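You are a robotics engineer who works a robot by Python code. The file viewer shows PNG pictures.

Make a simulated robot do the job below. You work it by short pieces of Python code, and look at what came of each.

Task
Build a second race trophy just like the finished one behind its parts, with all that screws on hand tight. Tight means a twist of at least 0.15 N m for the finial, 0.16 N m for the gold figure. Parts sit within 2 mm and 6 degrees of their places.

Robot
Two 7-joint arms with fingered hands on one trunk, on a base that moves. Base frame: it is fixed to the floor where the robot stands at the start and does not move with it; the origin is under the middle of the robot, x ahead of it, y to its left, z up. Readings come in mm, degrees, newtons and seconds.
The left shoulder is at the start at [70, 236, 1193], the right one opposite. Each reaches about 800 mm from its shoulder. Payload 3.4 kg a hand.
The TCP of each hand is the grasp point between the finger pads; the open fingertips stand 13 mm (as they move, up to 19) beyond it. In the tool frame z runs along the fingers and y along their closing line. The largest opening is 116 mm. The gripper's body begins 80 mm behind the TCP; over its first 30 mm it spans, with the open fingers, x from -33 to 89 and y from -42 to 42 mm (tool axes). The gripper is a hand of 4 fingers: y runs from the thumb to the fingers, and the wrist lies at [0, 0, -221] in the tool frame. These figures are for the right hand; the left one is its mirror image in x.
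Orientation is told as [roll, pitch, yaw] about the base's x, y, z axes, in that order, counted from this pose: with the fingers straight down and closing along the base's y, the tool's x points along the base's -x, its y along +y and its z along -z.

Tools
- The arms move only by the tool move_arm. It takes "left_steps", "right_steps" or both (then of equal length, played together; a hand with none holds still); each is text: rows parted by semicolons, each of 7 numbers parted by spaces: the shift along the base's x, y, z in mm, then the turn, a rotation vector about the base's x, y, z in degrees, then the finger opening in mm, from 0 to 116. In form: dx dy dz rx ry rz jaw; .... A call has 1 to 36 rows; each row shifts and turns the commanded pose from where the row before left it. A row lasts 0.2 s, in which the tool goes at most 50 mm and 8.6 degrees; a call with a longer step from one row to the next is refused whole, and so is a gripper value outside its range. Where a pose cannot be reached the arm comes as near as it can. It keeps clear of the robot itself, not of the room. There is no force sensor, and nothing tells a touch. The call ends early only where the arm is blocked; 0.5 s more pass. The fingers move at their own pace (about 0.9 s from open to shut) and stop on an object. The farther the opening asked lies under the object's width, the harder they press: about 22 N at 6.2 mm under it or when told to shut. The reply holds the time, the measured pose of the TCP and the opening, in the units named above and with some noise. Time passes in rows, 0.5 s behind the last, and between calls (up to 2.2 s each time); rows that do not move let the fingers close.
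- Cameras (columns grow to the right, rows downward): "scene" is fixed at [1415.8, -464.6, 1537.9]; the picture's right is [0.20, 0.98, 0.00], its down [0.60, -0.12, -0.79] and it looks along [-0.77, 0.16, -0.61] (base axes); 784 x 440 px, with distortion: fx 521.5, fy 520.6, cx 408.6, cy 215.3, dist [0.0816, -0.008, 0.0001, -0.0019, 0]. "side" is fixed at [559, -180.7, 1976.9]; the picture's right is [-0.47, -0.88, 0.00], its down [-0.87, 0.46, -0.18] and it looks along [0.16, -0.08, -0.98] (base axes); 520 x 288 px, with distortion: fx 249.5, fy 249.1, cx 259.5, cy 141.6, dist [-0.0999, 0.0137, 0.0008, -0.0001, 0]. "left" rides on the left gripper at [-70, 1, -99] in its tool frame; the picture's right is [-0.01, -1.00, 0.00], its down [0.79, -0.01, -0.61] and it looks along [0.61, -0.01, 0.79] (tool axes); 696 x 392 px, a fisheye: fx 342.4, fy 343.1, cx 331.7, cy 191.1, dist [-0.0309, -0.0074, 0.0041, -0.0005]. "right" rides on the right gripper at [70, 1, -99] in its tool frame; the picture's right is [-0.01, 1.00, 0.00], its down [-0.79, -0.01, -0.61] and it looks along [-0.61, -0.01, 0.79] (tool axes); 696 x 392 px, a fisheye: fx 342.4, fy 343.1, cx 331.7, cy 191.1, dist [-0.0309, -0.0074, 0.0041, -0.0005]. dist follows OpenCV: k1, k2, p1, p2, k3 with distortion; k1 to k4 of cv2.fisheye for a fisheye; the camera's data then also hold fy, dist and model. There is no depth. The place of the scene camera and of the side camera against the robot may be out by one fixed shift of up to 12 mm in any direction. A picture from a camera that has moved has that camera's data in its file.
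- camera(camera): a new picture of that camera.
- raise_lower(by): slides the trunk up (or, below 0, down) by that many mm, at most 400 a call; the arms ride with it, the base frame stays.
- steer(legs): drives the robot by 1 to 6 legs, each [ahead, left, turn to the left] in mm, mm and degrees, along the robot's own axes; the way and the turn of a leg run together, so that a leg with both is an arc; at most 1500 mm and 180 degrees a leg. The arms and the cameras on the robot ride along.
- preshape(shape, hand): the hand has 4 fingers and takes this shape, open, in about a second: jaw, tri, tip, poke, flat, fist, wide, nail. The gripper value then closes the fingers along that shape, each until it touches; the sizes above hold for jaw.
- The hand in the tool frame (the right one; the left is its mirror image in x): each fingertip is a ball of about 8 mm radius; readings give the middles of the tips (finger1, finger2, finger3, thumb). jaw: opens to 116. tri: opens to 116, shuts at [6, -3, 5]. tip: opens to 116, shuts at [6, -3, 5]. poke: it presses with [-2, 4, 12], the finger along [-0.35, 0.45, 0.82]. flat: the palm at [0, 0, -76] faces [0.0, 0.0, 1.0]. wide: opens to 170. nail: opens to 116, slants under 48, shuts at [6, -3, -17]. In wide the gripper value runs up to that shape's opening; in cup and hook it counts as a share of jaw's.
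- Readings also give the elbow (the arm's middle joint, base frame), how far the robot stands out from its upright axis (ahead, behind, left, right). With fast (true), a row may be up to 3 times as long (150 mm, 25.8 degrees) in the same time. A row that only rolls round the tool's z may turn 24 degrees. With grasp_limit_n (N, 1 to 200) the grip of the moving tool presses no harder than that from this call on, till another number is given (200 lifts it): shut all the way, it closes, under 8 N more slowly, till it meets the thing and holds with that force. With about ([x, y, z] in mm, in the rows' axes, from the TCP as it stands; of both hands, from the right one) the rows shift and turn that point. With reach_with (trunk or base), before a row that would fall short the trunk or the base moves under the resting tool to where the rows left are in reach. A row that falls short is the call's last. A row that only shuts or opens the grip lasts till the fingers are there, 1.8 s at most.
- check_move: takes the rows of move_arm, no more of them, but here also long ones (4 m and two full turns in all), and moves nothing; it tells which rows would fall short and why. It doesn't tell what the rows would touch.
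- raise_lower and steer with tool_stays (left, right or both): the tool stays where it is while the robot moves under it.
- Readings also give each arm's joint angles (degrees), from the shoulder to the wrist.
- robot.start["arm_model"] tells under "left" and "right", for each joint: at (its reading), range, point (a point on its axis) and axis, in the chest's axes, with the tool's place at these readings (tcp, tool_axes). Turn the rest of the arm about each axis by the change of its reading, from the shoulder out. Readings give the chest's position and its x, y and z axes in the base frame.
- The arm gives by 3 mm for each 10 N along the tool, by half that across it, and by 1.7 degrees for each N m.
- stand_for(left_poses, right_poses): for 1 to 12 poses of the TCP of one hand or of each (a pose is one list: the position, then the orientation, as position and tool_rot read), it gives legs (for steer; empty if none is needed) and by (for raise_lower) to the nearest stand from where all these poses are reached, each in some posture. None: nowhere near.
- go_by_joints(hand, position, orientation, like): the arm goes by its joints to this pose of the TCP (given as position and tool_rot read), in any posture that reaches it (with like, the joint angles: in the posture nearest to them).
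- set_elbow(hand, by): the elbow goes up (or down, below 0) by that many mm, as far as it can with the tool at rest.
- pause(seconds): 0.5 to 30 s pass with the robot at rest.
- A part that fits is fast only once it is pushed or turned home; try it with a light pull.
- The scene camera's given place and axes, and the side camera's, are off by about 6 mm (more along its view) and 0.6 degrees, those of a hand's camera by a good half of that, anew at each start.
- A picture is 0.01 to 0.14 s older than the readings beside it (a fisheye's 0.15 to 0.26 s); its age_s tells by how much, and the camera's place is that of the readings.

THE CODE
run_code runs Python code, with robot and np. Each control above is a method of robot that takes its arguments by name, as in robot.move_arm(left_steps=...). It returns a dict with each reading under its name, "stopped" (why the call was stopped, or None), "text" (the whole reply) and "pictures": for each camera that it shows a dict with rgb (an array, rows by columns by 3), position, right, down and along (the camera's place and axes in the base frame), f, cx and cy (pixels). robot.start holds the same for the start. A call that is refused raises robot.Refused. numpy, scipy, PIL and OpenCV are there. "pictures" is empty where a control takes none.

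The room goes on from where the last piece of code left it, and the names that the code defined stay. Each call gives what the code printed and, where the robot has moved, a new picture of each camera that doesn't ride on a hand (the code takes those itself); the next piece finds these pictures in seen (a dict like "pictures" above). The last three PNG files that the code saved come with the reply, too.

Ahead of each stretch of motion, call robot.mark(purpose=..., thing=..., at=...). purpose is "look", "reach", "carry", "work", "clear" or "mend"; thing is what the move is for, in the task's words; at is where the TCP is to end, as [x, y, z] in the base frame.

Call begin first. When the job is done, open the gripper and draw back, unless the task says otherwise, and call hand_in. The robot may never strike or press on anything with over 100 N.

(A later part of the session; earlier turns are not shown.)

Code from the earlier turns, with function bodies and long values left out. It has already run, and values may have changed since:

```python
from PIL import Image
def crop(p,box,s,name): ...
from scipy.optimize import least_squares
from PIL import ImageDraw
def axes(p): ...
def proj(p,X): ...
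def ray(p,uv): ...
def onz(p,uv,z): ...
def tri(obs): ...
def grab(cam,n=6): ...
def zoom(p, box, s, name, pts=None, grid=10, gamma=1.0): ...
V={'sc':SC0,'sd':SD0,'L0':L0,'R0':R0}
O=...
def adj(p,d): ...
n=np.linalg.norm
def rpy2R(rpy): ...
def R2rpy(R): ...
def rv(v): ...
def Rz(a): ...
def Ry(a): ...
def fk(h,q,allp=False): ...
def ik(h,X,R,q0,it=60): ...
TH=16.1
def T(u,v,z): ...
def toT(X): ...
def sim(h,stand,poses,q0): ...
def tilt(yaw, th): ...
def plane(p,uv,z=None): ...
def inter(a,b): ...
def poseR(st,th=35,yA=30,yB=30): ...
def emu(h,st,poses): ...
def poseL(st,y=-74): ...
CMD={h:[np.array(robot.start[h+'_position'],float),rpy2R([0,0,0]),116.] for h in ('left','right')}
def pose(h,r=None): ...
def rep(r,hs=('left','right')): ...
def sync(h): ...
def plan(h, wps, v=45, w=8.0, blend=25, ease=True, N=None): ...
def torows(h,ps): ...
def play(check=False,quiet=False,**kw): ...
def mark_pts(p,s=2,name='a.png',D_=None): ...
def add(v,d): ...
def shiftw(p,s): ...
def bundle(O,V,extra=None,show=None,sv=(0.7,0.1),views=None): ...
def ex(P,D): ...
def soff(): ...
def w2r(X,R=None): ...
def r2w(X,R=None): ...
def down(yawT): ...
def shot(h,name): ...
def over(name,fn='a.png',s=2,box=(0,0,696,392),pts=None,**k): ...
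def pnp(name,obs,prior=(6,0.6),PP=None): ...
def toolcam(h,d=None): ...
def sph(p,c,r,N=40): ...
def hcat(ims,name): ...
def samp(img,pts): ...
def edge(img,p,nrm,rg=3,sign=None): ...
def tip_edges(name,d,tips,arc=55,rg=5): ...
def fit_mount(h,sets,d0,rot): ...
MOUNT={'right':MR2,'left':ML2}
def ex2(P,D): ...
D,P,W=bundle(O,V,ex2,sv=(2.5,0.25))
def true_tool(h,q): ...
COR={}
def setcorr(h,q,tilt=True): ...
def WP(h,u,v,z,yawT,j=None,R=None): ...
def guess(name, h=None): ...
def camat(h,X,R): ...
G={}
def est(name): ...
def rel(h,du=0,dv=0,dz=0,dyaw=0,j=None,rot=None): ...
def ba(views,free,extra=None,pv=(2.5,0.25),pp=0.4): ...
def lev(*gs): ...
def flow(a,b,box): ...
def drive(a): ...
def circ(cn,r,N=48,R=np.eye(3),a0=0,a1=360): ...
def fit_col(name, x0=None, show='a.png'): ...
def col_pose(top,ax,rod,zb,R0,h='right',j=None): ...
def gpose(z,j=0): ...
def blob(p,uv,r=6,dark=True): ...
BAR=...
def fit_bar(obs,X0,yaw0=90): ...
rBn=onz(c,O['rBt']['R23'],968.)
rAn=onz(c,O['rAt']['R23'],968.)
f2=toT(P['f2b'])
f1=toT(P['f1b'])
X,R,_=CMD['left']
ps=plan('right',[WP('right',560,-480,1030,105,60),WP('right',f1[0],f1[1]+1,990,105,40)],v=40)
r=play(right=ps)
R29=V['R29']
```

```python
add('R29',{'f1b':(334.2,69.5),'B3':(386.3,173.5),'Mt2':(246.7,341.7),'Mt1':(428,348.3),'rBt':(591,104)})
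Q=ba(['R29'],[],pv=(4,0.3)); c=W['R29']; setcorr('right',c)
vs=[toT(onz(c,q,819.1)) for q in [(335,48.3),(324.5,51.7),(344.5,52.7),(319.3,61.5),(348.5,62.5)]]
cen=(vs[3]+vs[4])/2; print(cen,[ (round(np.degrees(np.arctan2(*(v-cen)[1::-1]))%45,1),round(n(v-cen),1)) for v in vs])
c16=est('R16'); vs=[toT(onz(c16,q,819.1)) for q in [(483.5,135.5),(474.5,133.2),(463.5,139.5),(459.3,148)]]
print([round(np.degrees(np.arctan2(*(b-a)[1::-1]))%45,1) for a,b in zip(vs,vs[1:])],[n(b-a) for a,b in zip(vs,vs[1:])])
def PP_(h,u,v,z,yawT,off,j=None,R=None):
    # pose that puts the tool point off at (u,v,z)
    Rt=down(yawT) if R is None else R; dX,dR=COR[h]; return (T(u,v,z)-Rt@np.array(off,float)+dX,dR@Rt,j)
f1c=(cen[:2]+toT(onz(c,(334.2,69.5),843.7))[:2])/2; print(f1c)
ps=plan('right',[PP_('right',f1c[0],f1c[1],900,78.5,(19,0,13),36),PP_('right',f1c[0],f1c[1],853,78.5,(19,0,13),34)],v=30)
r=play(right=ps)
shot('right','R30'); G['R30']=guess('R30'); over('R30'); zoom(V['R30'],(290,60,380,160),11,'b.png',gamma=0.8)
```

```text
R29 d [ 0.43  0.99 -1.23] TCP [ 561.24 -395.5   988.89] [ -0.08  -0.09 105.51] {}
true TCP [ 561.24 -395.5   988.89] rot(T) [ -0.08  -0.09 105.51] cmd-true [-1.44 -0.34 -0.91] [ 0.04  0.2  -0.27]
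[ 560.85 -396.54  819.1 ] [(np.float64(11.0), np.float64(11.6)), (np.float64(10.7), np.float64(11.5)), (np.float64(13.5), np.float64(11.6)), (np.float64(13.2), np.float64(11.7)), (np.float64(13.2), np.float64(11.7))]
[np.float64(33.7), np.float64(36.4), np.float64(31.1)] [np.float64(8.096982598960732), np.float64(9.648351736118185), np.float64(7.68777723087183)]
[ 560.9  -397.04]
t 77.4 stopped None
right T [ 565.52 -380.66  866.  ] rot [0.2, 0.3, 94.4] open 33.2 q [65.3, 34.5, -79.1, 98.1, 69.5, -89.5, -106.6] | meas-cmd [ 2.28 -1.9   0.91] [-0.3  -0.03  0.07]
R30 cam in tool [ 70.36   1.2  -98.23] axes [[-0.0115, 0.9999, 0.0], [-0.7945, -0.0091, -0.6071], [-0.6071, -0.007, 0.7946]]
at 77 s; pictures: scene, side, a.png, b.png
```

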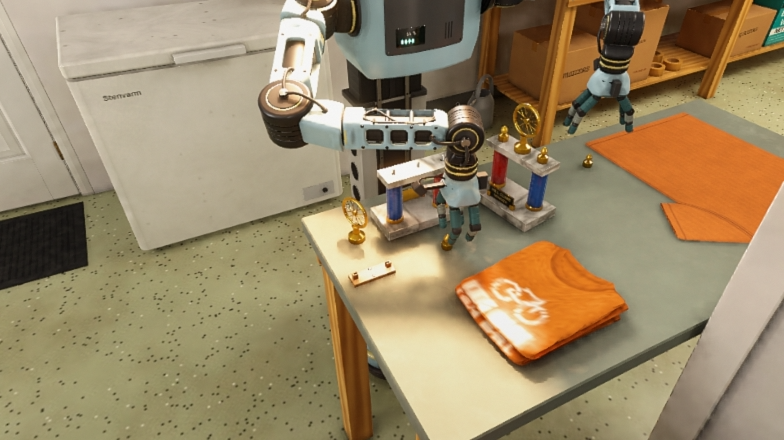

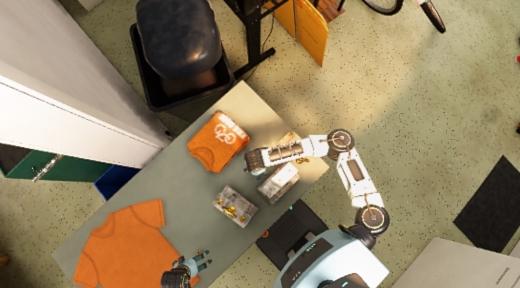

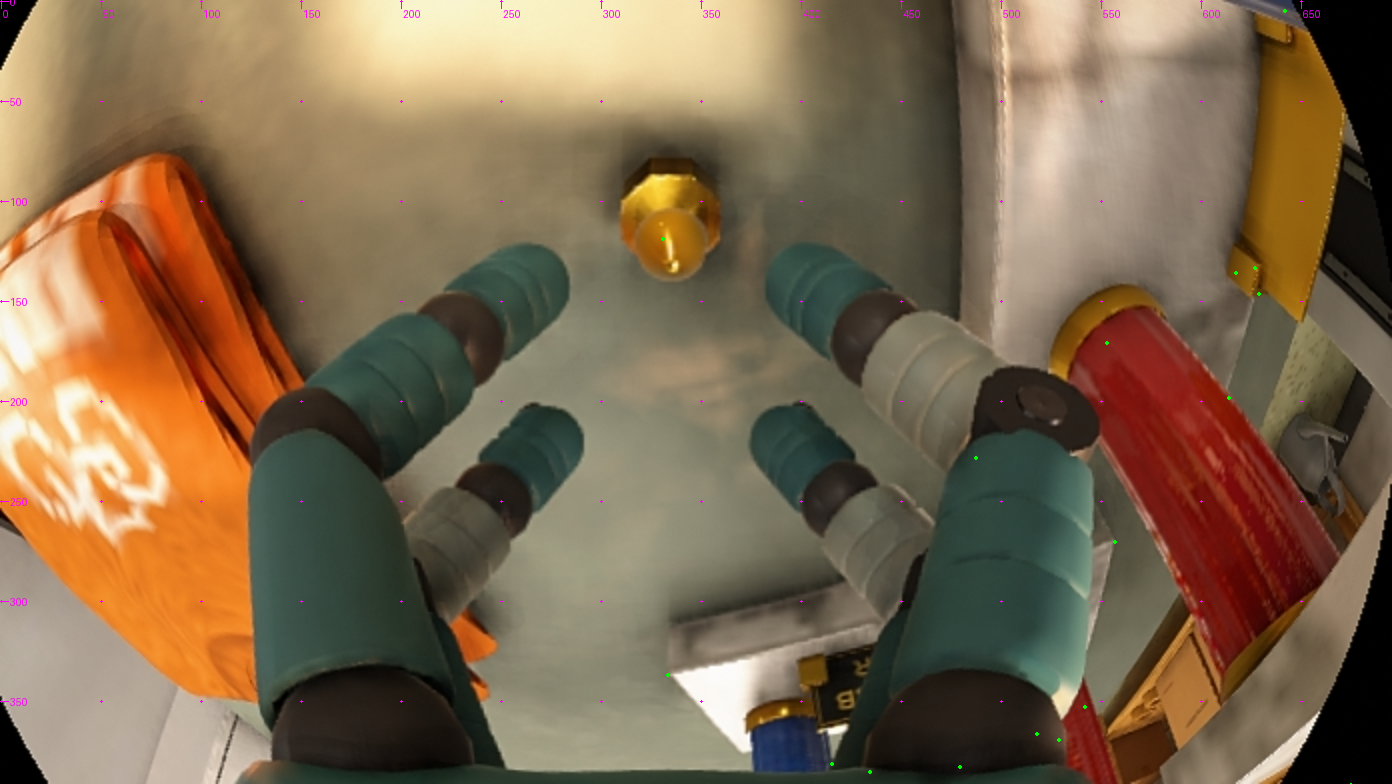

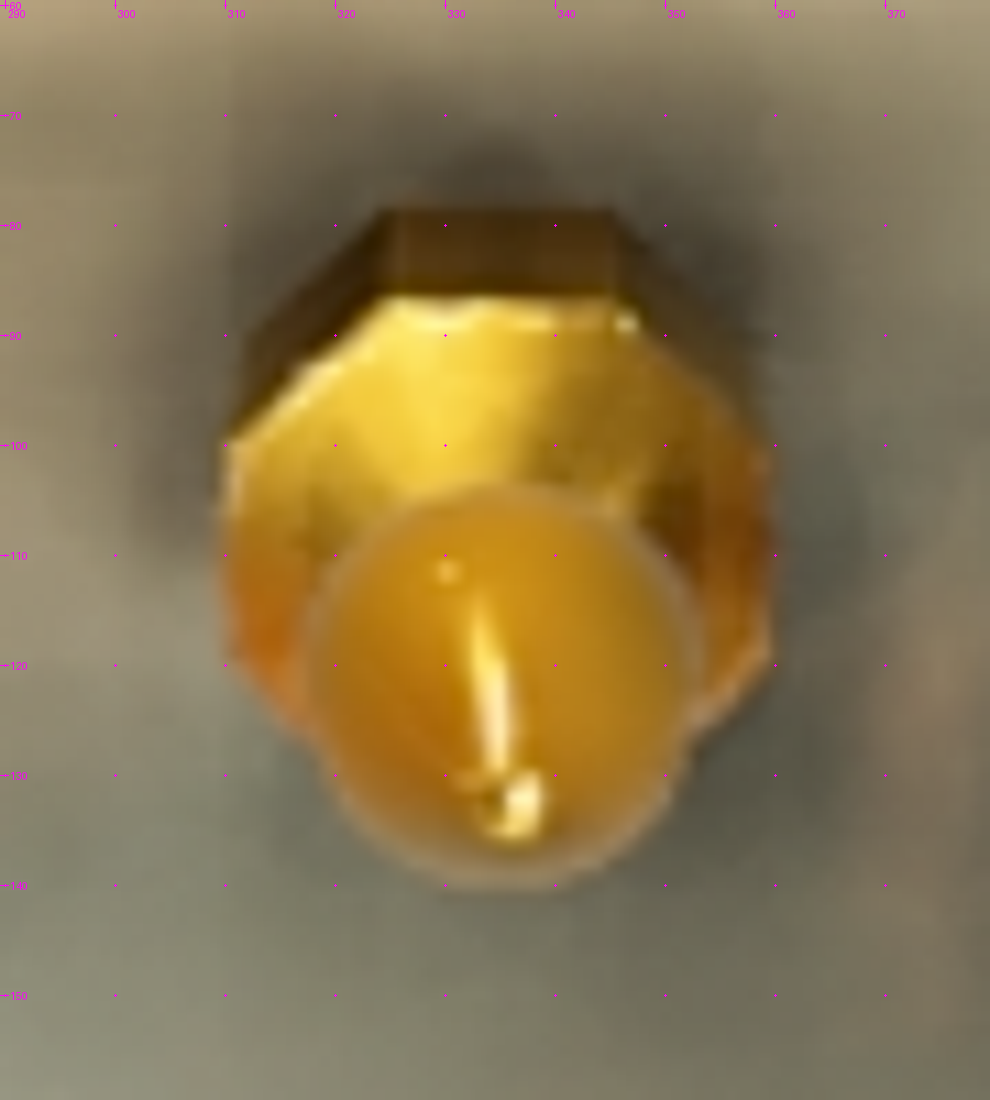

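```python
R30=V['R30']
hcat([zoom(R30,(320,300,380,380),8,None),zoom(R30,(535,250,575,300),8,None),zoom(R30,(605,115,660,170),8,None)],'a.png')
def octv(k,Rv,z): a=np.radians(22.5+45*k); return np.array([Rv*np.cos(a),Rv*np.sin(a),z])
tc=toolcam('right',MOUNT['right'])
obsF=[(-1,0,(324,78.4)),(0,0,(345.3,78.4)),(-1,1,(323.8,86.7)),(0,1,(346,86.7)),(-2,1,(310,99.8)),(1,1,(359.6,100.5)),(-3,1,(310,119)),(2,1,(359.7,119.3)),(-2,0,(312,90))]
for zb in (45.5,47,48.5):
    def f(x):
        c=np.array([x[0],x[1],zb]); return np.concatenate([proj(tc,c+Rz(x[2])@octv(k,x[3],-t*x[4]))[0]-uv for k,t,uv in obsF]+[proj(tc,c+[0,0,-x[5]])[0]-(335.3,121.5),proj(tc,c+[0,0,-x[6]])[0]-(335.3,133)])
    s=least_squares(f,[19,0,0,11.5,11,24,33]); print(zb,s.x,np.std(s.fun))
```

```text
45.5 [17.99  0.96  0.66 11.4  11.44 23.11 32.93] 0.4354411020878974
47 [17.38  0.97  0.66 11.51 11.56 23.35 33.27] 0.4354411020582554
48.5 [16.78  0.97  0.66 11.63 11.68 23.59 33.61] 0.43544110203011294
at 77 s; pictures: a.png
```

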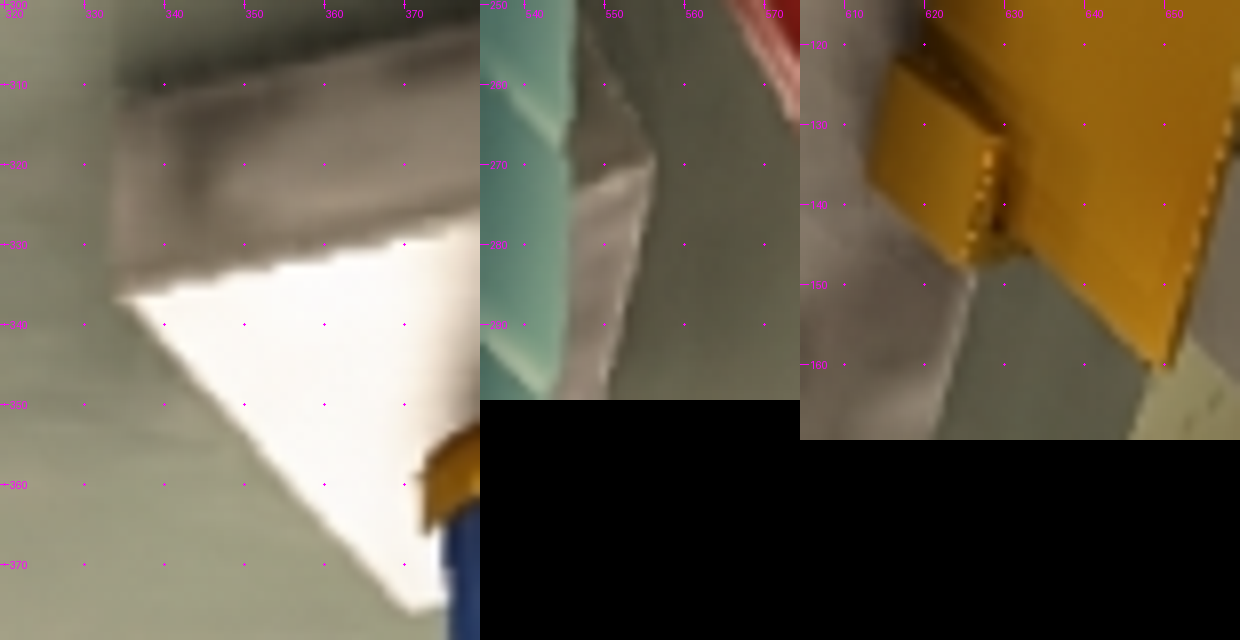

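```python
def tmove(h,dx=0,dy=0,dz=0,j=None,droll=0):
    X,R,_=CMD[h]; return (X+R@np.array([dx,dy,dz]),Rz(droll)@R,j)
a=tmove('right',-1.9,1.0,33.2,32)
ps=plan('right',[a],v=14)
r=play(right=ps); print(r['right_fingertips'])
shot('right','R31'); zoom(V['R31'],(250,90,420,260),7,'a.png',gamma=0.8)
```

```text
t 78.5 stopped None
right T [ 563.71 -378.99  834.4 ] rot [0.2, 0.4, 94.4] open 30.9 q [63.9, 33.6, -82.4, 95.7, 67.7, -85.3, -106.9] | meas-cmd [ 1.18 -2.32  2.51] [-0.4  -0.04  0.07]
[[19.2, 23.9, 5.2], [-19.5, 24.1, 5.0], [-18.4, -24.6, 4.3], [17.9, -24.7, 5.6]]
R31 cam in tool [ 69.22   1.2  -97.82] axes [[-0.0117, 0.9999, 0.0005], [-0.7934, -0.009, -0.6086], [-0.6086, -0.0075, 0.7935]]
at 78 s; pictures: scene, side, a.png
```

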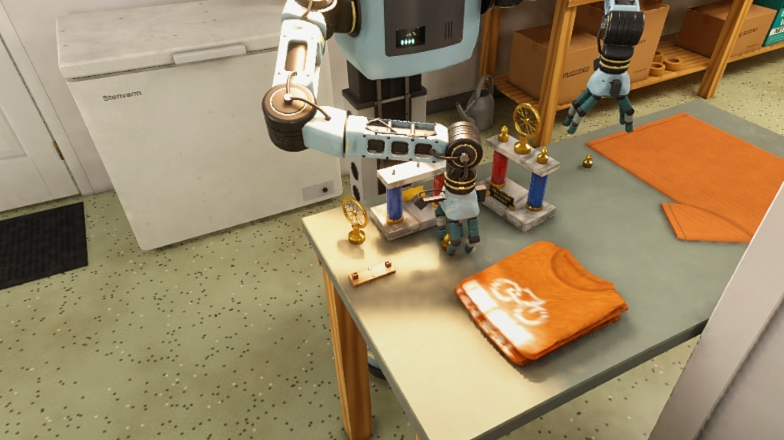

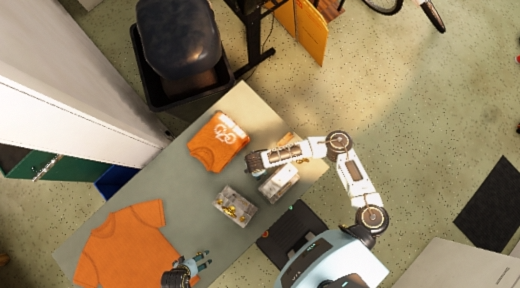

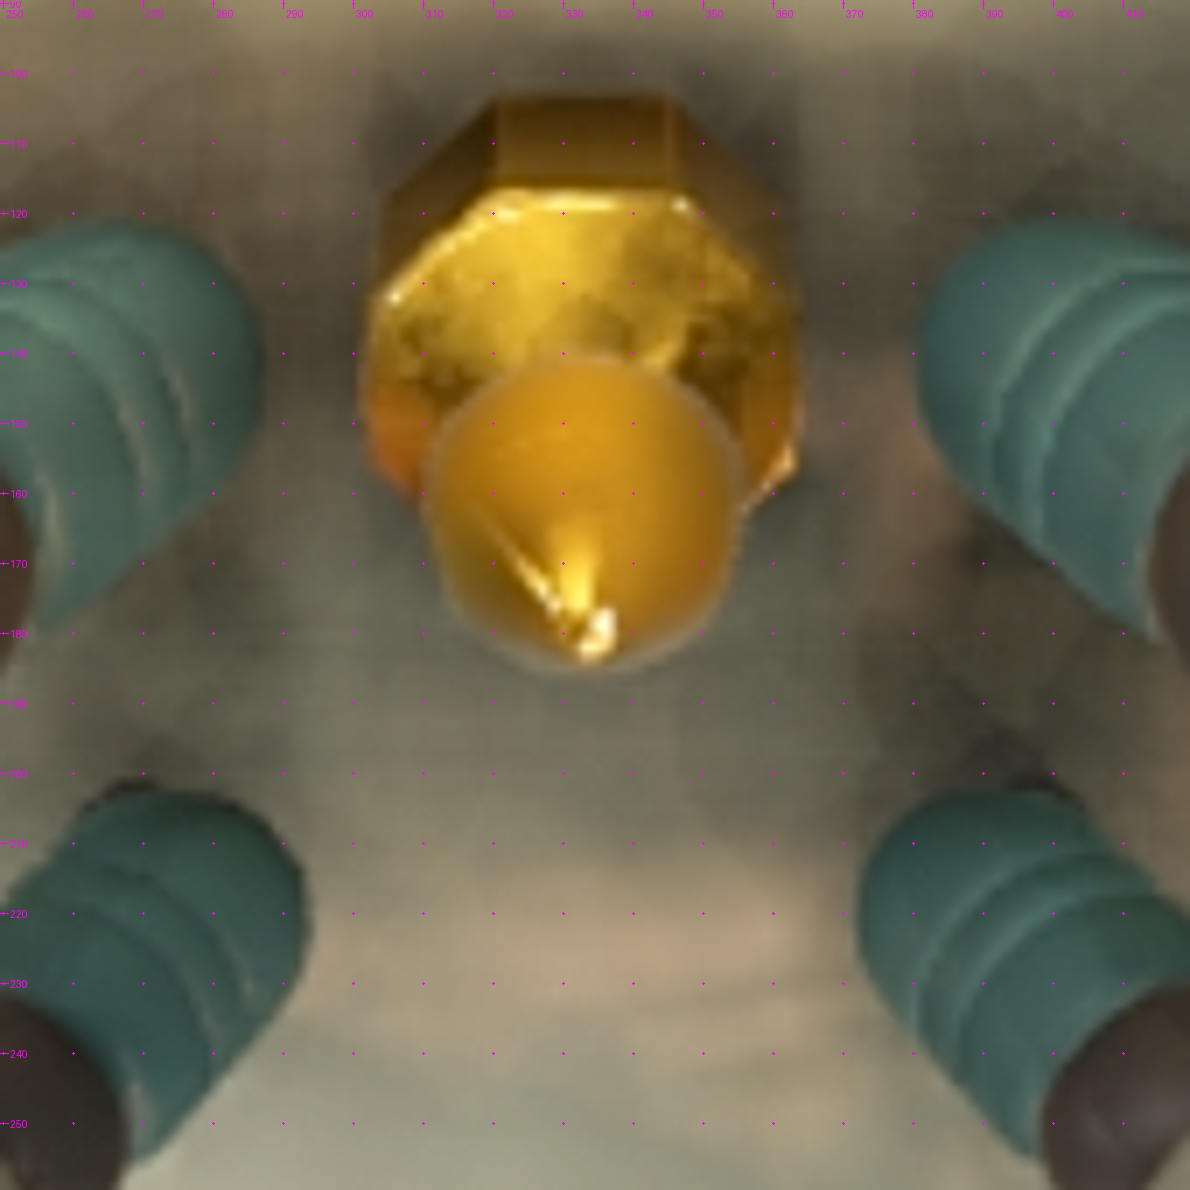

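```python
obsG=[(-1,0,(319.7,103)),(0,0,(346.3,103)),(-1,1,(319.5,116.5)),(0,1,(347,116.5)),(-2,1,(302.3,132.7)),(1,1,(364,133.5)),(-3,1,(302.2,155.5)),(2,1,(364,156.5)),(-2,0,(304,118))]
def f(x):
    c=np.array(x[:3]); return np.concatenate([proj(tc,c+Rz(x[3])@octv(k,11.51,-t*11.56))[0]-uv for k,t,uv in obsG]+[proj(tc,c+[0,0,-23.35])[0]-(333,162.7),proj(tc,c+[0,0,-33.27])[0]-(333,181)])
s=least_squares(f,[19,0,14,0]); print(s.x,np.std(s.fun))
print(proj(tc,[[19,24,5],[19,-24,5],[19,0,5]]))
print(toT(V['R30']['position']),toT(V['R31']['position']))
```

```text
[18.81  0.15 14.12  0.85] 0.4862701079681622
[[400.51 140.92]
 [264.66 141.53]
 [332.54 140.5 ]]
[ 550.51 -448.87  964.6 ] [ 548.97 -445.93  932.7 ]
at 78 s; pictures: none, as the robot has not moved
```

```python
a=tmove('right',0,0,0.8,12)
r=play(right=[(a[0],a[1],26),(a[0],a[1],12),(a[0],a[1],12)],grasp_limit_n=200); print(r['right_fingertips'])
shot('right','R32'); zoom(V['R32'],(250,90,420,260),7,'a.png',gamma=0.8)
```

```text
t 79.8 stopped None
right T [ 563.38 -378.69  833.9 ] rot [0.1, 0.3, 94.4] open 18.9 q [63.8, 33.6, -82.4, 95.8, 67.6, -85.2, -106.8] | meas-cmd [ 0.85 -2.02  2.81] [-0.29 -0.13  0.07]
[[19.4, 15.0, 3.4], [-18.6, 5.0, -0.2], [-18.8, -5.0, 0.3], [18.3, -14.8, 2.3]]
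R32 cam in tool [ 70.44   1.24 -98.03] axes [[-0.0123, 0.9999, -0.0009], [-0.7943, -0.0103, -0.6074], [-0.6074, -0.0068, 0.7944]]
at 80 s; pictures: scene, side, a.png
```

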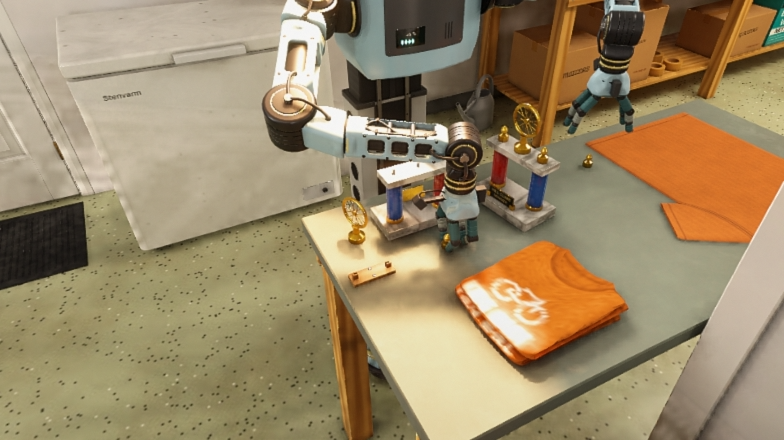

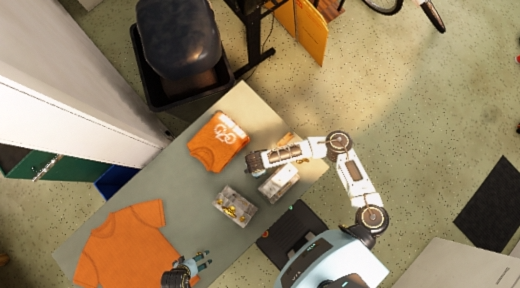

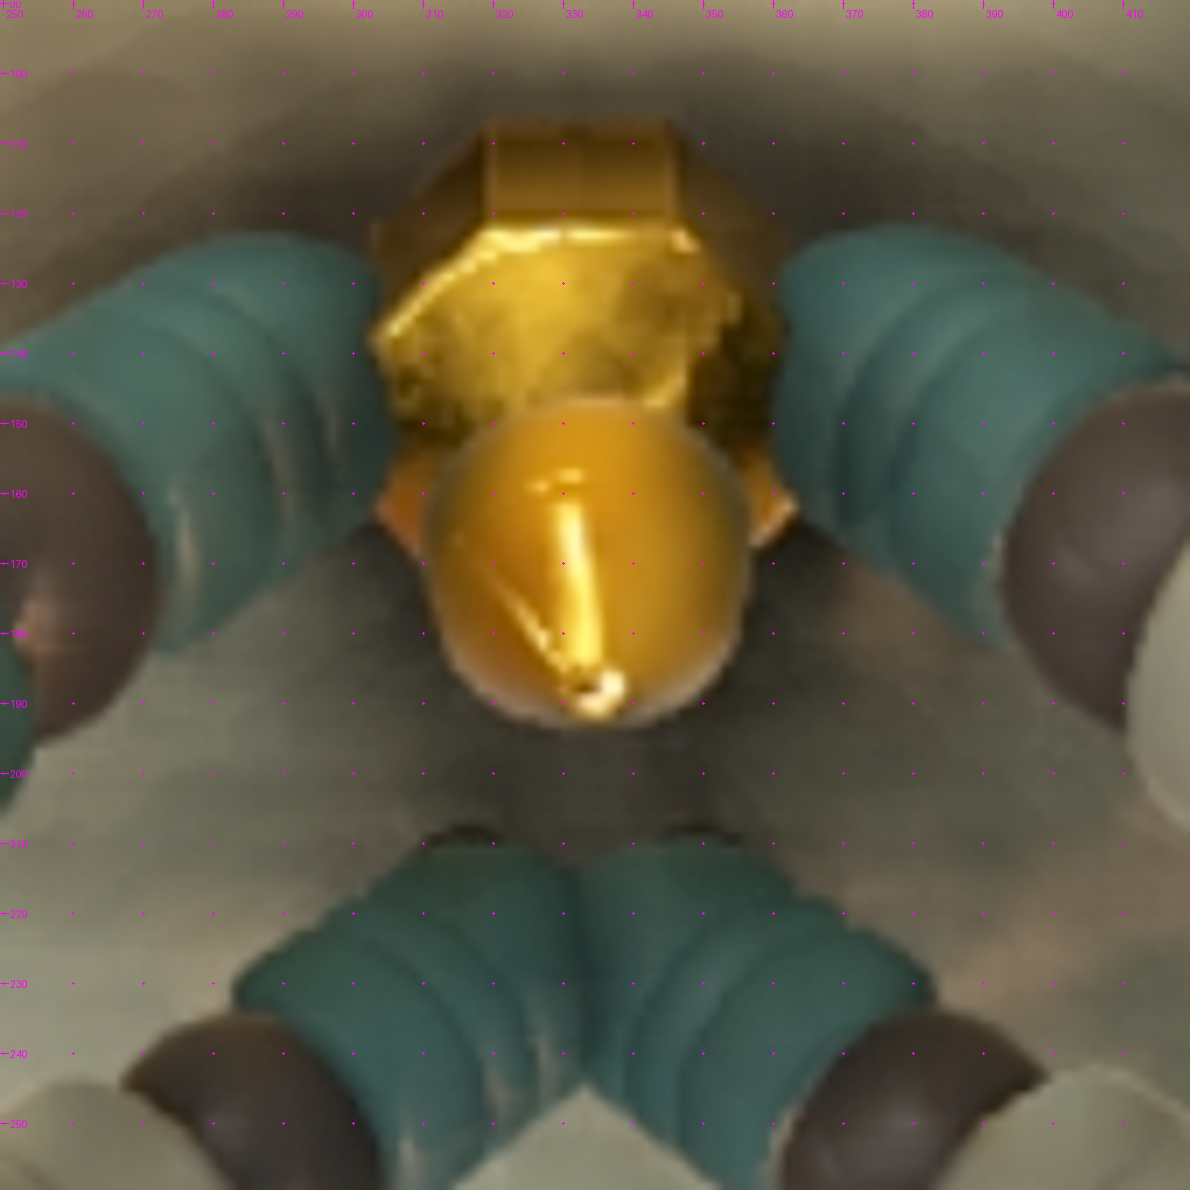

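```python
FO=np.array([18.5,0,12.3])
rB=toT(rBn); rA=toT(rAn); print(rA,rB)
ps=plan('right',[rel('right',dz=40),PP_('right',f1c[0]-3,f1c[1]-3,960,85,FO),PP_('right',510,-430,1005,112,FO),PP_('right',rB[0],rB[1]-0.5,998,135,FO)],v=40,w=8.2,blend=18)
for p_ in ps: print(toT(p_[0]-COR['right'][0]),R2rpy(p_[1])[2]-TH)
play(check=True,right=ps)
robot.mark(purpose='carry',thing='near finial',at=list(PP_('right',rB[0],rB[1],967,135,FO)[0]))
r=play(right=ps); print(r['right_fingertips']); print([l for l in r['text'].split('\n') if 'allow' in l])
shot('right','R33'); G['R33']=guess('R33'); over('R33'); zoom(V['R33'],(250,50,420,220),7,'b.png',gamma=0.9)
```

```text
[ 455.66 -350.96  968.  ] [ 454.32 -460.57  968.  ]
[ 563.97 -376.33  851.23] 78.23087988978952
[ 563.19 -377.26  889.63] 79.3730284357786
[ 561.48 -379.27  927.98] 81.85857408045382
[ 558.78 -381.77  964.64] 84.34411993116487
[ 545.6  -389.31  983.39] 91.38557548311269
[ 529.12 -398.42  996.53] 99.26648336540575
[ 512.65 -407.54 1009.66] 107.14740084657447
[ 494.17 -417.91 1016.19] 115.02833033519383
[ 473.02 -429.93 1013.9 ] 122.9092733368681
[ 451.83 -441.97 1011.5 ] 130.79023034099853
[ 441.24 -447.99 1010.3 ] 134.73071395836504
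11 rows: every row is in reach
right fingertips at the last pose, as now bent (base frame): [[557.0, -332.0, 1008.0], [529.0, -305.0, 1011.0], [534.0, -296.0, 1011.0], [571.0, -305.0, 1008.0]]
t 82.6 stopped None
right T [ 440.02 -448.72 1011.8 ] rot [-0.1, -0.1, 150.8] open 18.9 q [74.2, 60.1, -66.4, 135.9, 91.5, -102.2, -150.6] | meas-cmd [ 0.22 -0.39  2.41] [ 0.15 -0.17 -0.03]
[[19.4, 15.0, 3.4], [-18.6, 5.0, -0.2], [-18.8, -5.0, 0.3], [18.3, -14.8, 2.3]]
["right joints allow a turn about the tool's z of: [320.0, -20.0]"]
R33 cam in tool [ 70.71   1.   -97.83] axes [[-0.01, 0.9999, -0.0008], [-0.7942, -0.0084, -0.6076], [-0.6076, -0.0055, 0.7942]]
at 83 s; pictures: scene, side, a.png, b.png
```

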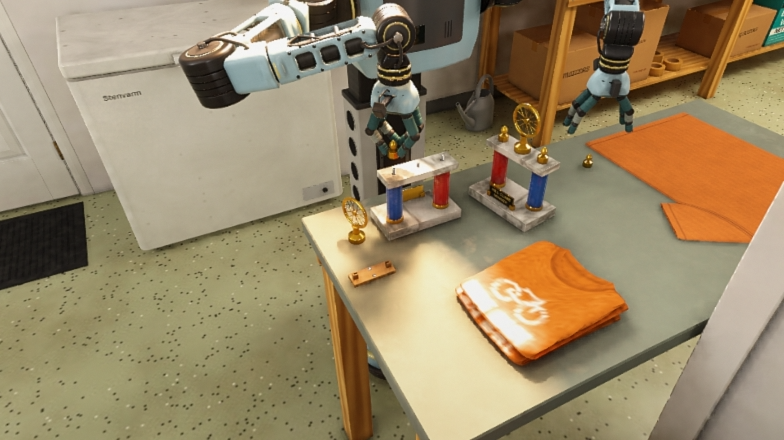

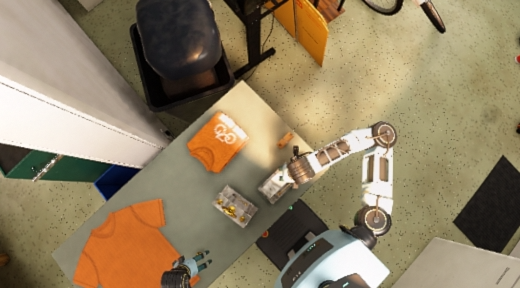

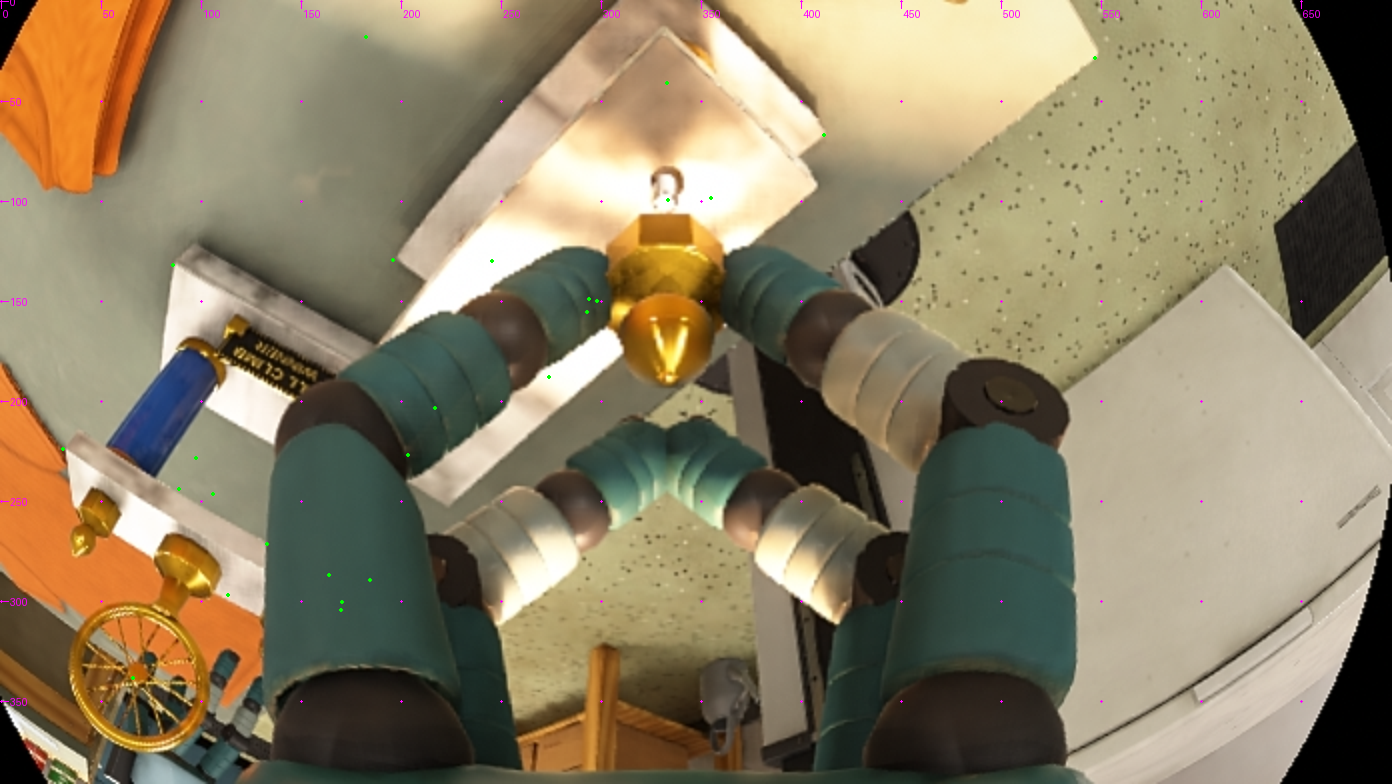

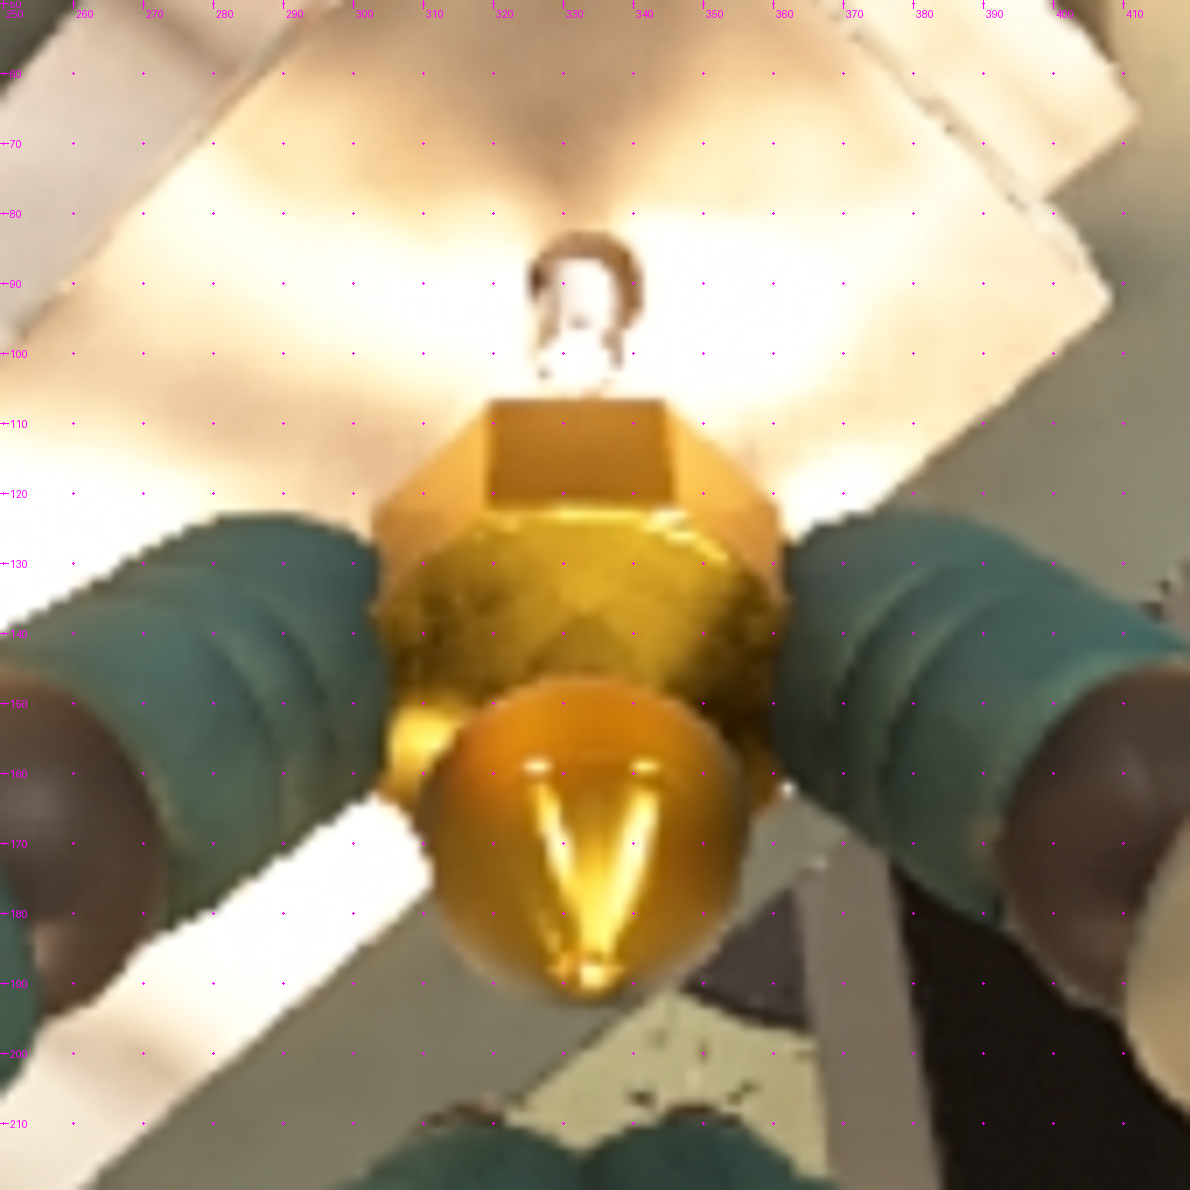

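```python
def fit_fin(h,obs,egg,tip,x0=(18.5,0,12.3)):
    tc=toolcam(h,MOUNT[h]); s_=1 if h=='right' else -1; F=Rz(0 if h=='right' else 180)
    def un(x): return np.array(x[:3]),rv(x[3:6])@F
    def f(x):
        c,R=un(x); return np.concatenate([(proj(tc,c+R@octv(k,11.45,-t*11.56))[0]-uv)/0.5 for k,t,uv in obs]+[(proj(tc,c+R@[0,0,-23.35])[0]-egg)/0.3,(proj(tc,c+R@[0,0,-33.27])[0]-tip)/0.8,[(x[2]-x0[2])/0.7]])
    s=least_squares(f,np.r_[x0[0]*s_,x0[1],x0[2],0,0,0]); print('finial in tool',s.x,'rms',np.std(s.fun)); return un(s.x)
fc,fR=fit_fin('right',[(-1,0,(319.3,106.6)),(0,0,(344.7,106.6)),(-1,1,(319,121.7)),(0,1,(346.2,121.7)),(-2,0,(302.7,122)),(1,0,(361.3,122))],(333.2,169.6),(333.3,188))
R33=V['R33']
hcat([zoom(R33,(315,0,350,35),9,None),zoom(R33,(205,230,240,265),9,None),zoom(R33,(185,112,220,147),9,None),zoom(R33,(530,10,565,45),9,None)],'a.png')
hcat([zoom(R33,(70,112,105,147),9,None),zoom(R33,(20,208,55,243),9,None),zoom(R33,(50,320,85,355),9,None),zoom(R33,(315,75,350,110),9,None,gamma=4)],'b.png')
```

```text
finial in tool [18.35 -0.22 12.28  0.99  1.79  0.62] rms 0.5406847783421727
at 83 s; pictures: a.png, b.png
```

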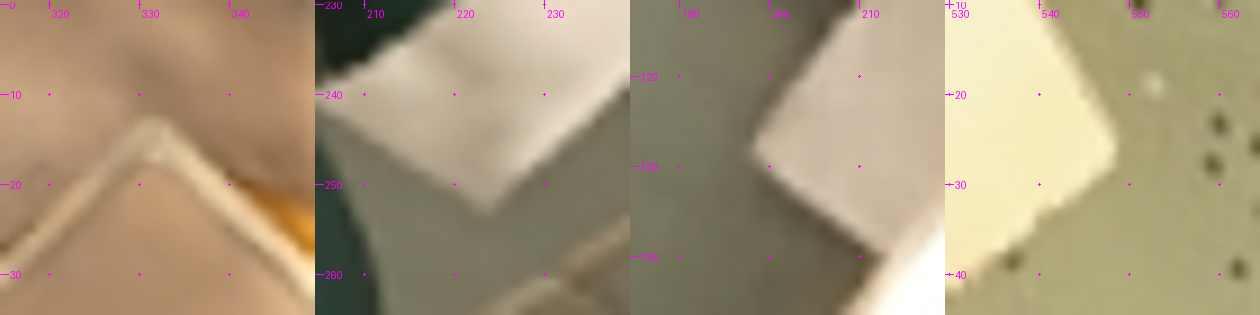

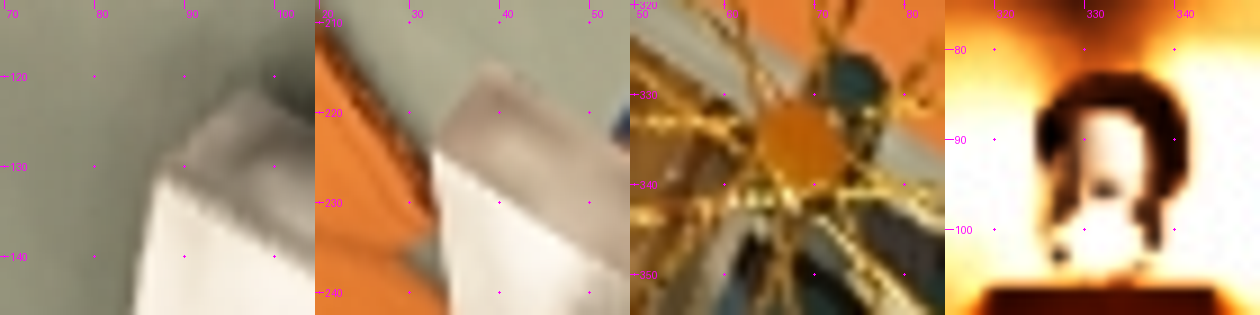

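```python
P['rBt']=rBn; P['rAt']=rAn
add('R33',{'B1':(412.3,66),'B3':(197.5,128.3),'tab1':(549.3,27),'M2':(86.7,130.5),'Mt2':(32.3,223.7),'rBt':(332.4,101)})
Q=ba(['R33'],[],pv=(4,0.3)); c=W['R33']; X,R=setcorr('right',c)
Xb,Rb=fit_bar([(c,{'hN':(333.3,90.2),'c--':(331.7,15.3),'c-+':(409,92),'c++':(223.5,253.3)})],[455,-406,957])
print('finial bottom',toT(X+R@fc),'axis tilt',np.degrees(toT(R@fR[:,2])[:2]))
for z in (967,968,969): print('rod tip',toT(onz(c,(332.4,101),z)),'hole',toT(onz(c,(333.3,90.2),z-11)))
ab=R@fc
try: print(robot.check_move(right_steps=';'.join(['0 0 0 0 0 -22.5 12']*14),about=list(ab))['text'])
except Exception as e: print(repr(e))
```

```text
R33 d [-0.35 -0.45 -0.79] TCP [ 441.04 -447.56 1009.91] [ -0.26  -0.3  134.8 ] {}
true TCP [ 441.04 -447.56 1009.91] rot(T) [ -0.26  -0.3  134.8 ] cmd-true [-1.25 -0.77 -0.53] [-0.35  0.18 -0.07]
bar [ 454.93 -406.73  957.37   -0.36   -0.02   -0.03] holes [ 454.95 -351.73  957.39] [ 454.9  -461.73  957.36] [{'hN': [0.1, -0.1], 'c--': [-0.6, 0.0], 'c-+': [-0.1, 0.7], 'c++': [-0.0, 0.0]}]
finial bottom [ 454.13 -460.34  997.54] axis tilt [ 1.94 -0.19]
rod tip [ 454.07 -460.27  967.  ] hole [ 454.55 -461.28  956.  ]
rod tip [ 454.35 -460.57  968.  ] hole [ 454.81 -461.56  957.  ]
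rod tip [ 454.64 -460.88  969.  ] hole [ 455.07 -461.83  958.  ]
every row is in reach
right fingertips at the last pose, as now bent (base frame): [[569.0, -333.0, 1008.0], [529.0, -334.0, 1011.0], [527.0, -324.0, 1011.0], [560.0, -304.0, 1008.0]]
at 83 s; pictures: scene, side
```

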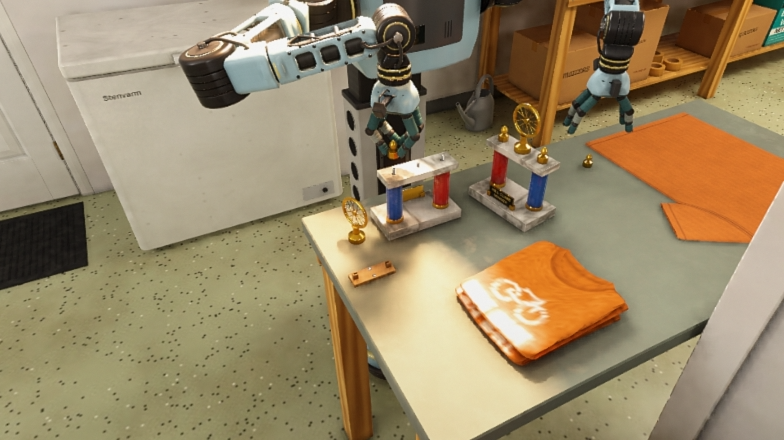

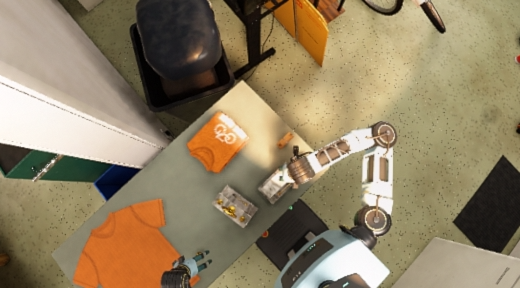

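```python
r=play(right=plan('right',[rel('right',0.2,-0.2,-27,j=12)],N=3))
shot('right','R34'); G['R34']=guess('R34'); R34=V['R34']
BP={k:Xb+Rb@np.array(v,float) for k,v in BAR.items()}
P.update({'bar'+k:BP[k] for k in ('c--','c-+','c++','c+-','hN','hF','st')})
def tiles(name,keys,fn='a.png',r=14,s=10,gamma=1.0):
    q=est(name); ims=[]
    for k in keys:
        u,v=proj(q,P[k])[0]
        if 0<u<696 and 0<v<392:
            im=zoom(V[name],(int(u)-r,int(v)-r,int(u)+r,int(v)+r),s,None,pts=[(u,v)],grid=5,gamma=gamma); ImageDraw.Draw(im).text((100,im.height-15),k,fill=(0,0,255)); ims.append(im)
    rows=[ims[i:i+5] for i in range(0,len(ims),5)]; o=Image.new('RGB',(5*2*r*s,len(rows)*2*r*s))
    for i,row in enumerate(rows):
        for j,im in enumerate(row): o.paste(im,(j*2*r*s,i*2*r*s))
    o.save(fn)
tiles('R34',['barc--','barc-+','barc++','B1','B3','tab1','M2','Mt2'],gamma=1.5); zoom(R34,(250,50,420,220),7,'b.png',gamma=1.3)
SCa=grab('scene',8); zoom(SCa,(370,140,420,195),16,'c.png')
```

```text
t 83.6 stopped None
right T [ 441.57 -450.21  983.4 ] rot [0.1, 0.0, 150.8] open 18.8 q [71.2, 60.8, -68.0, 136.1, 87.6, -100.3, -151.6] | meas-cmd [ 1.57 -1.68  1.01] [-0.07 -0.16 -0.03]
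R34 cam in tool [ 70.7   -0.62 -99.  ] axes [[-0.0083, 1.0, -0.0022], [-0.7939, -0.0079, -0.608], [-0.608, -0.0033, 0.7939]]
at 84 s; pictures: scene, side, a.png, b.png, c.png
```

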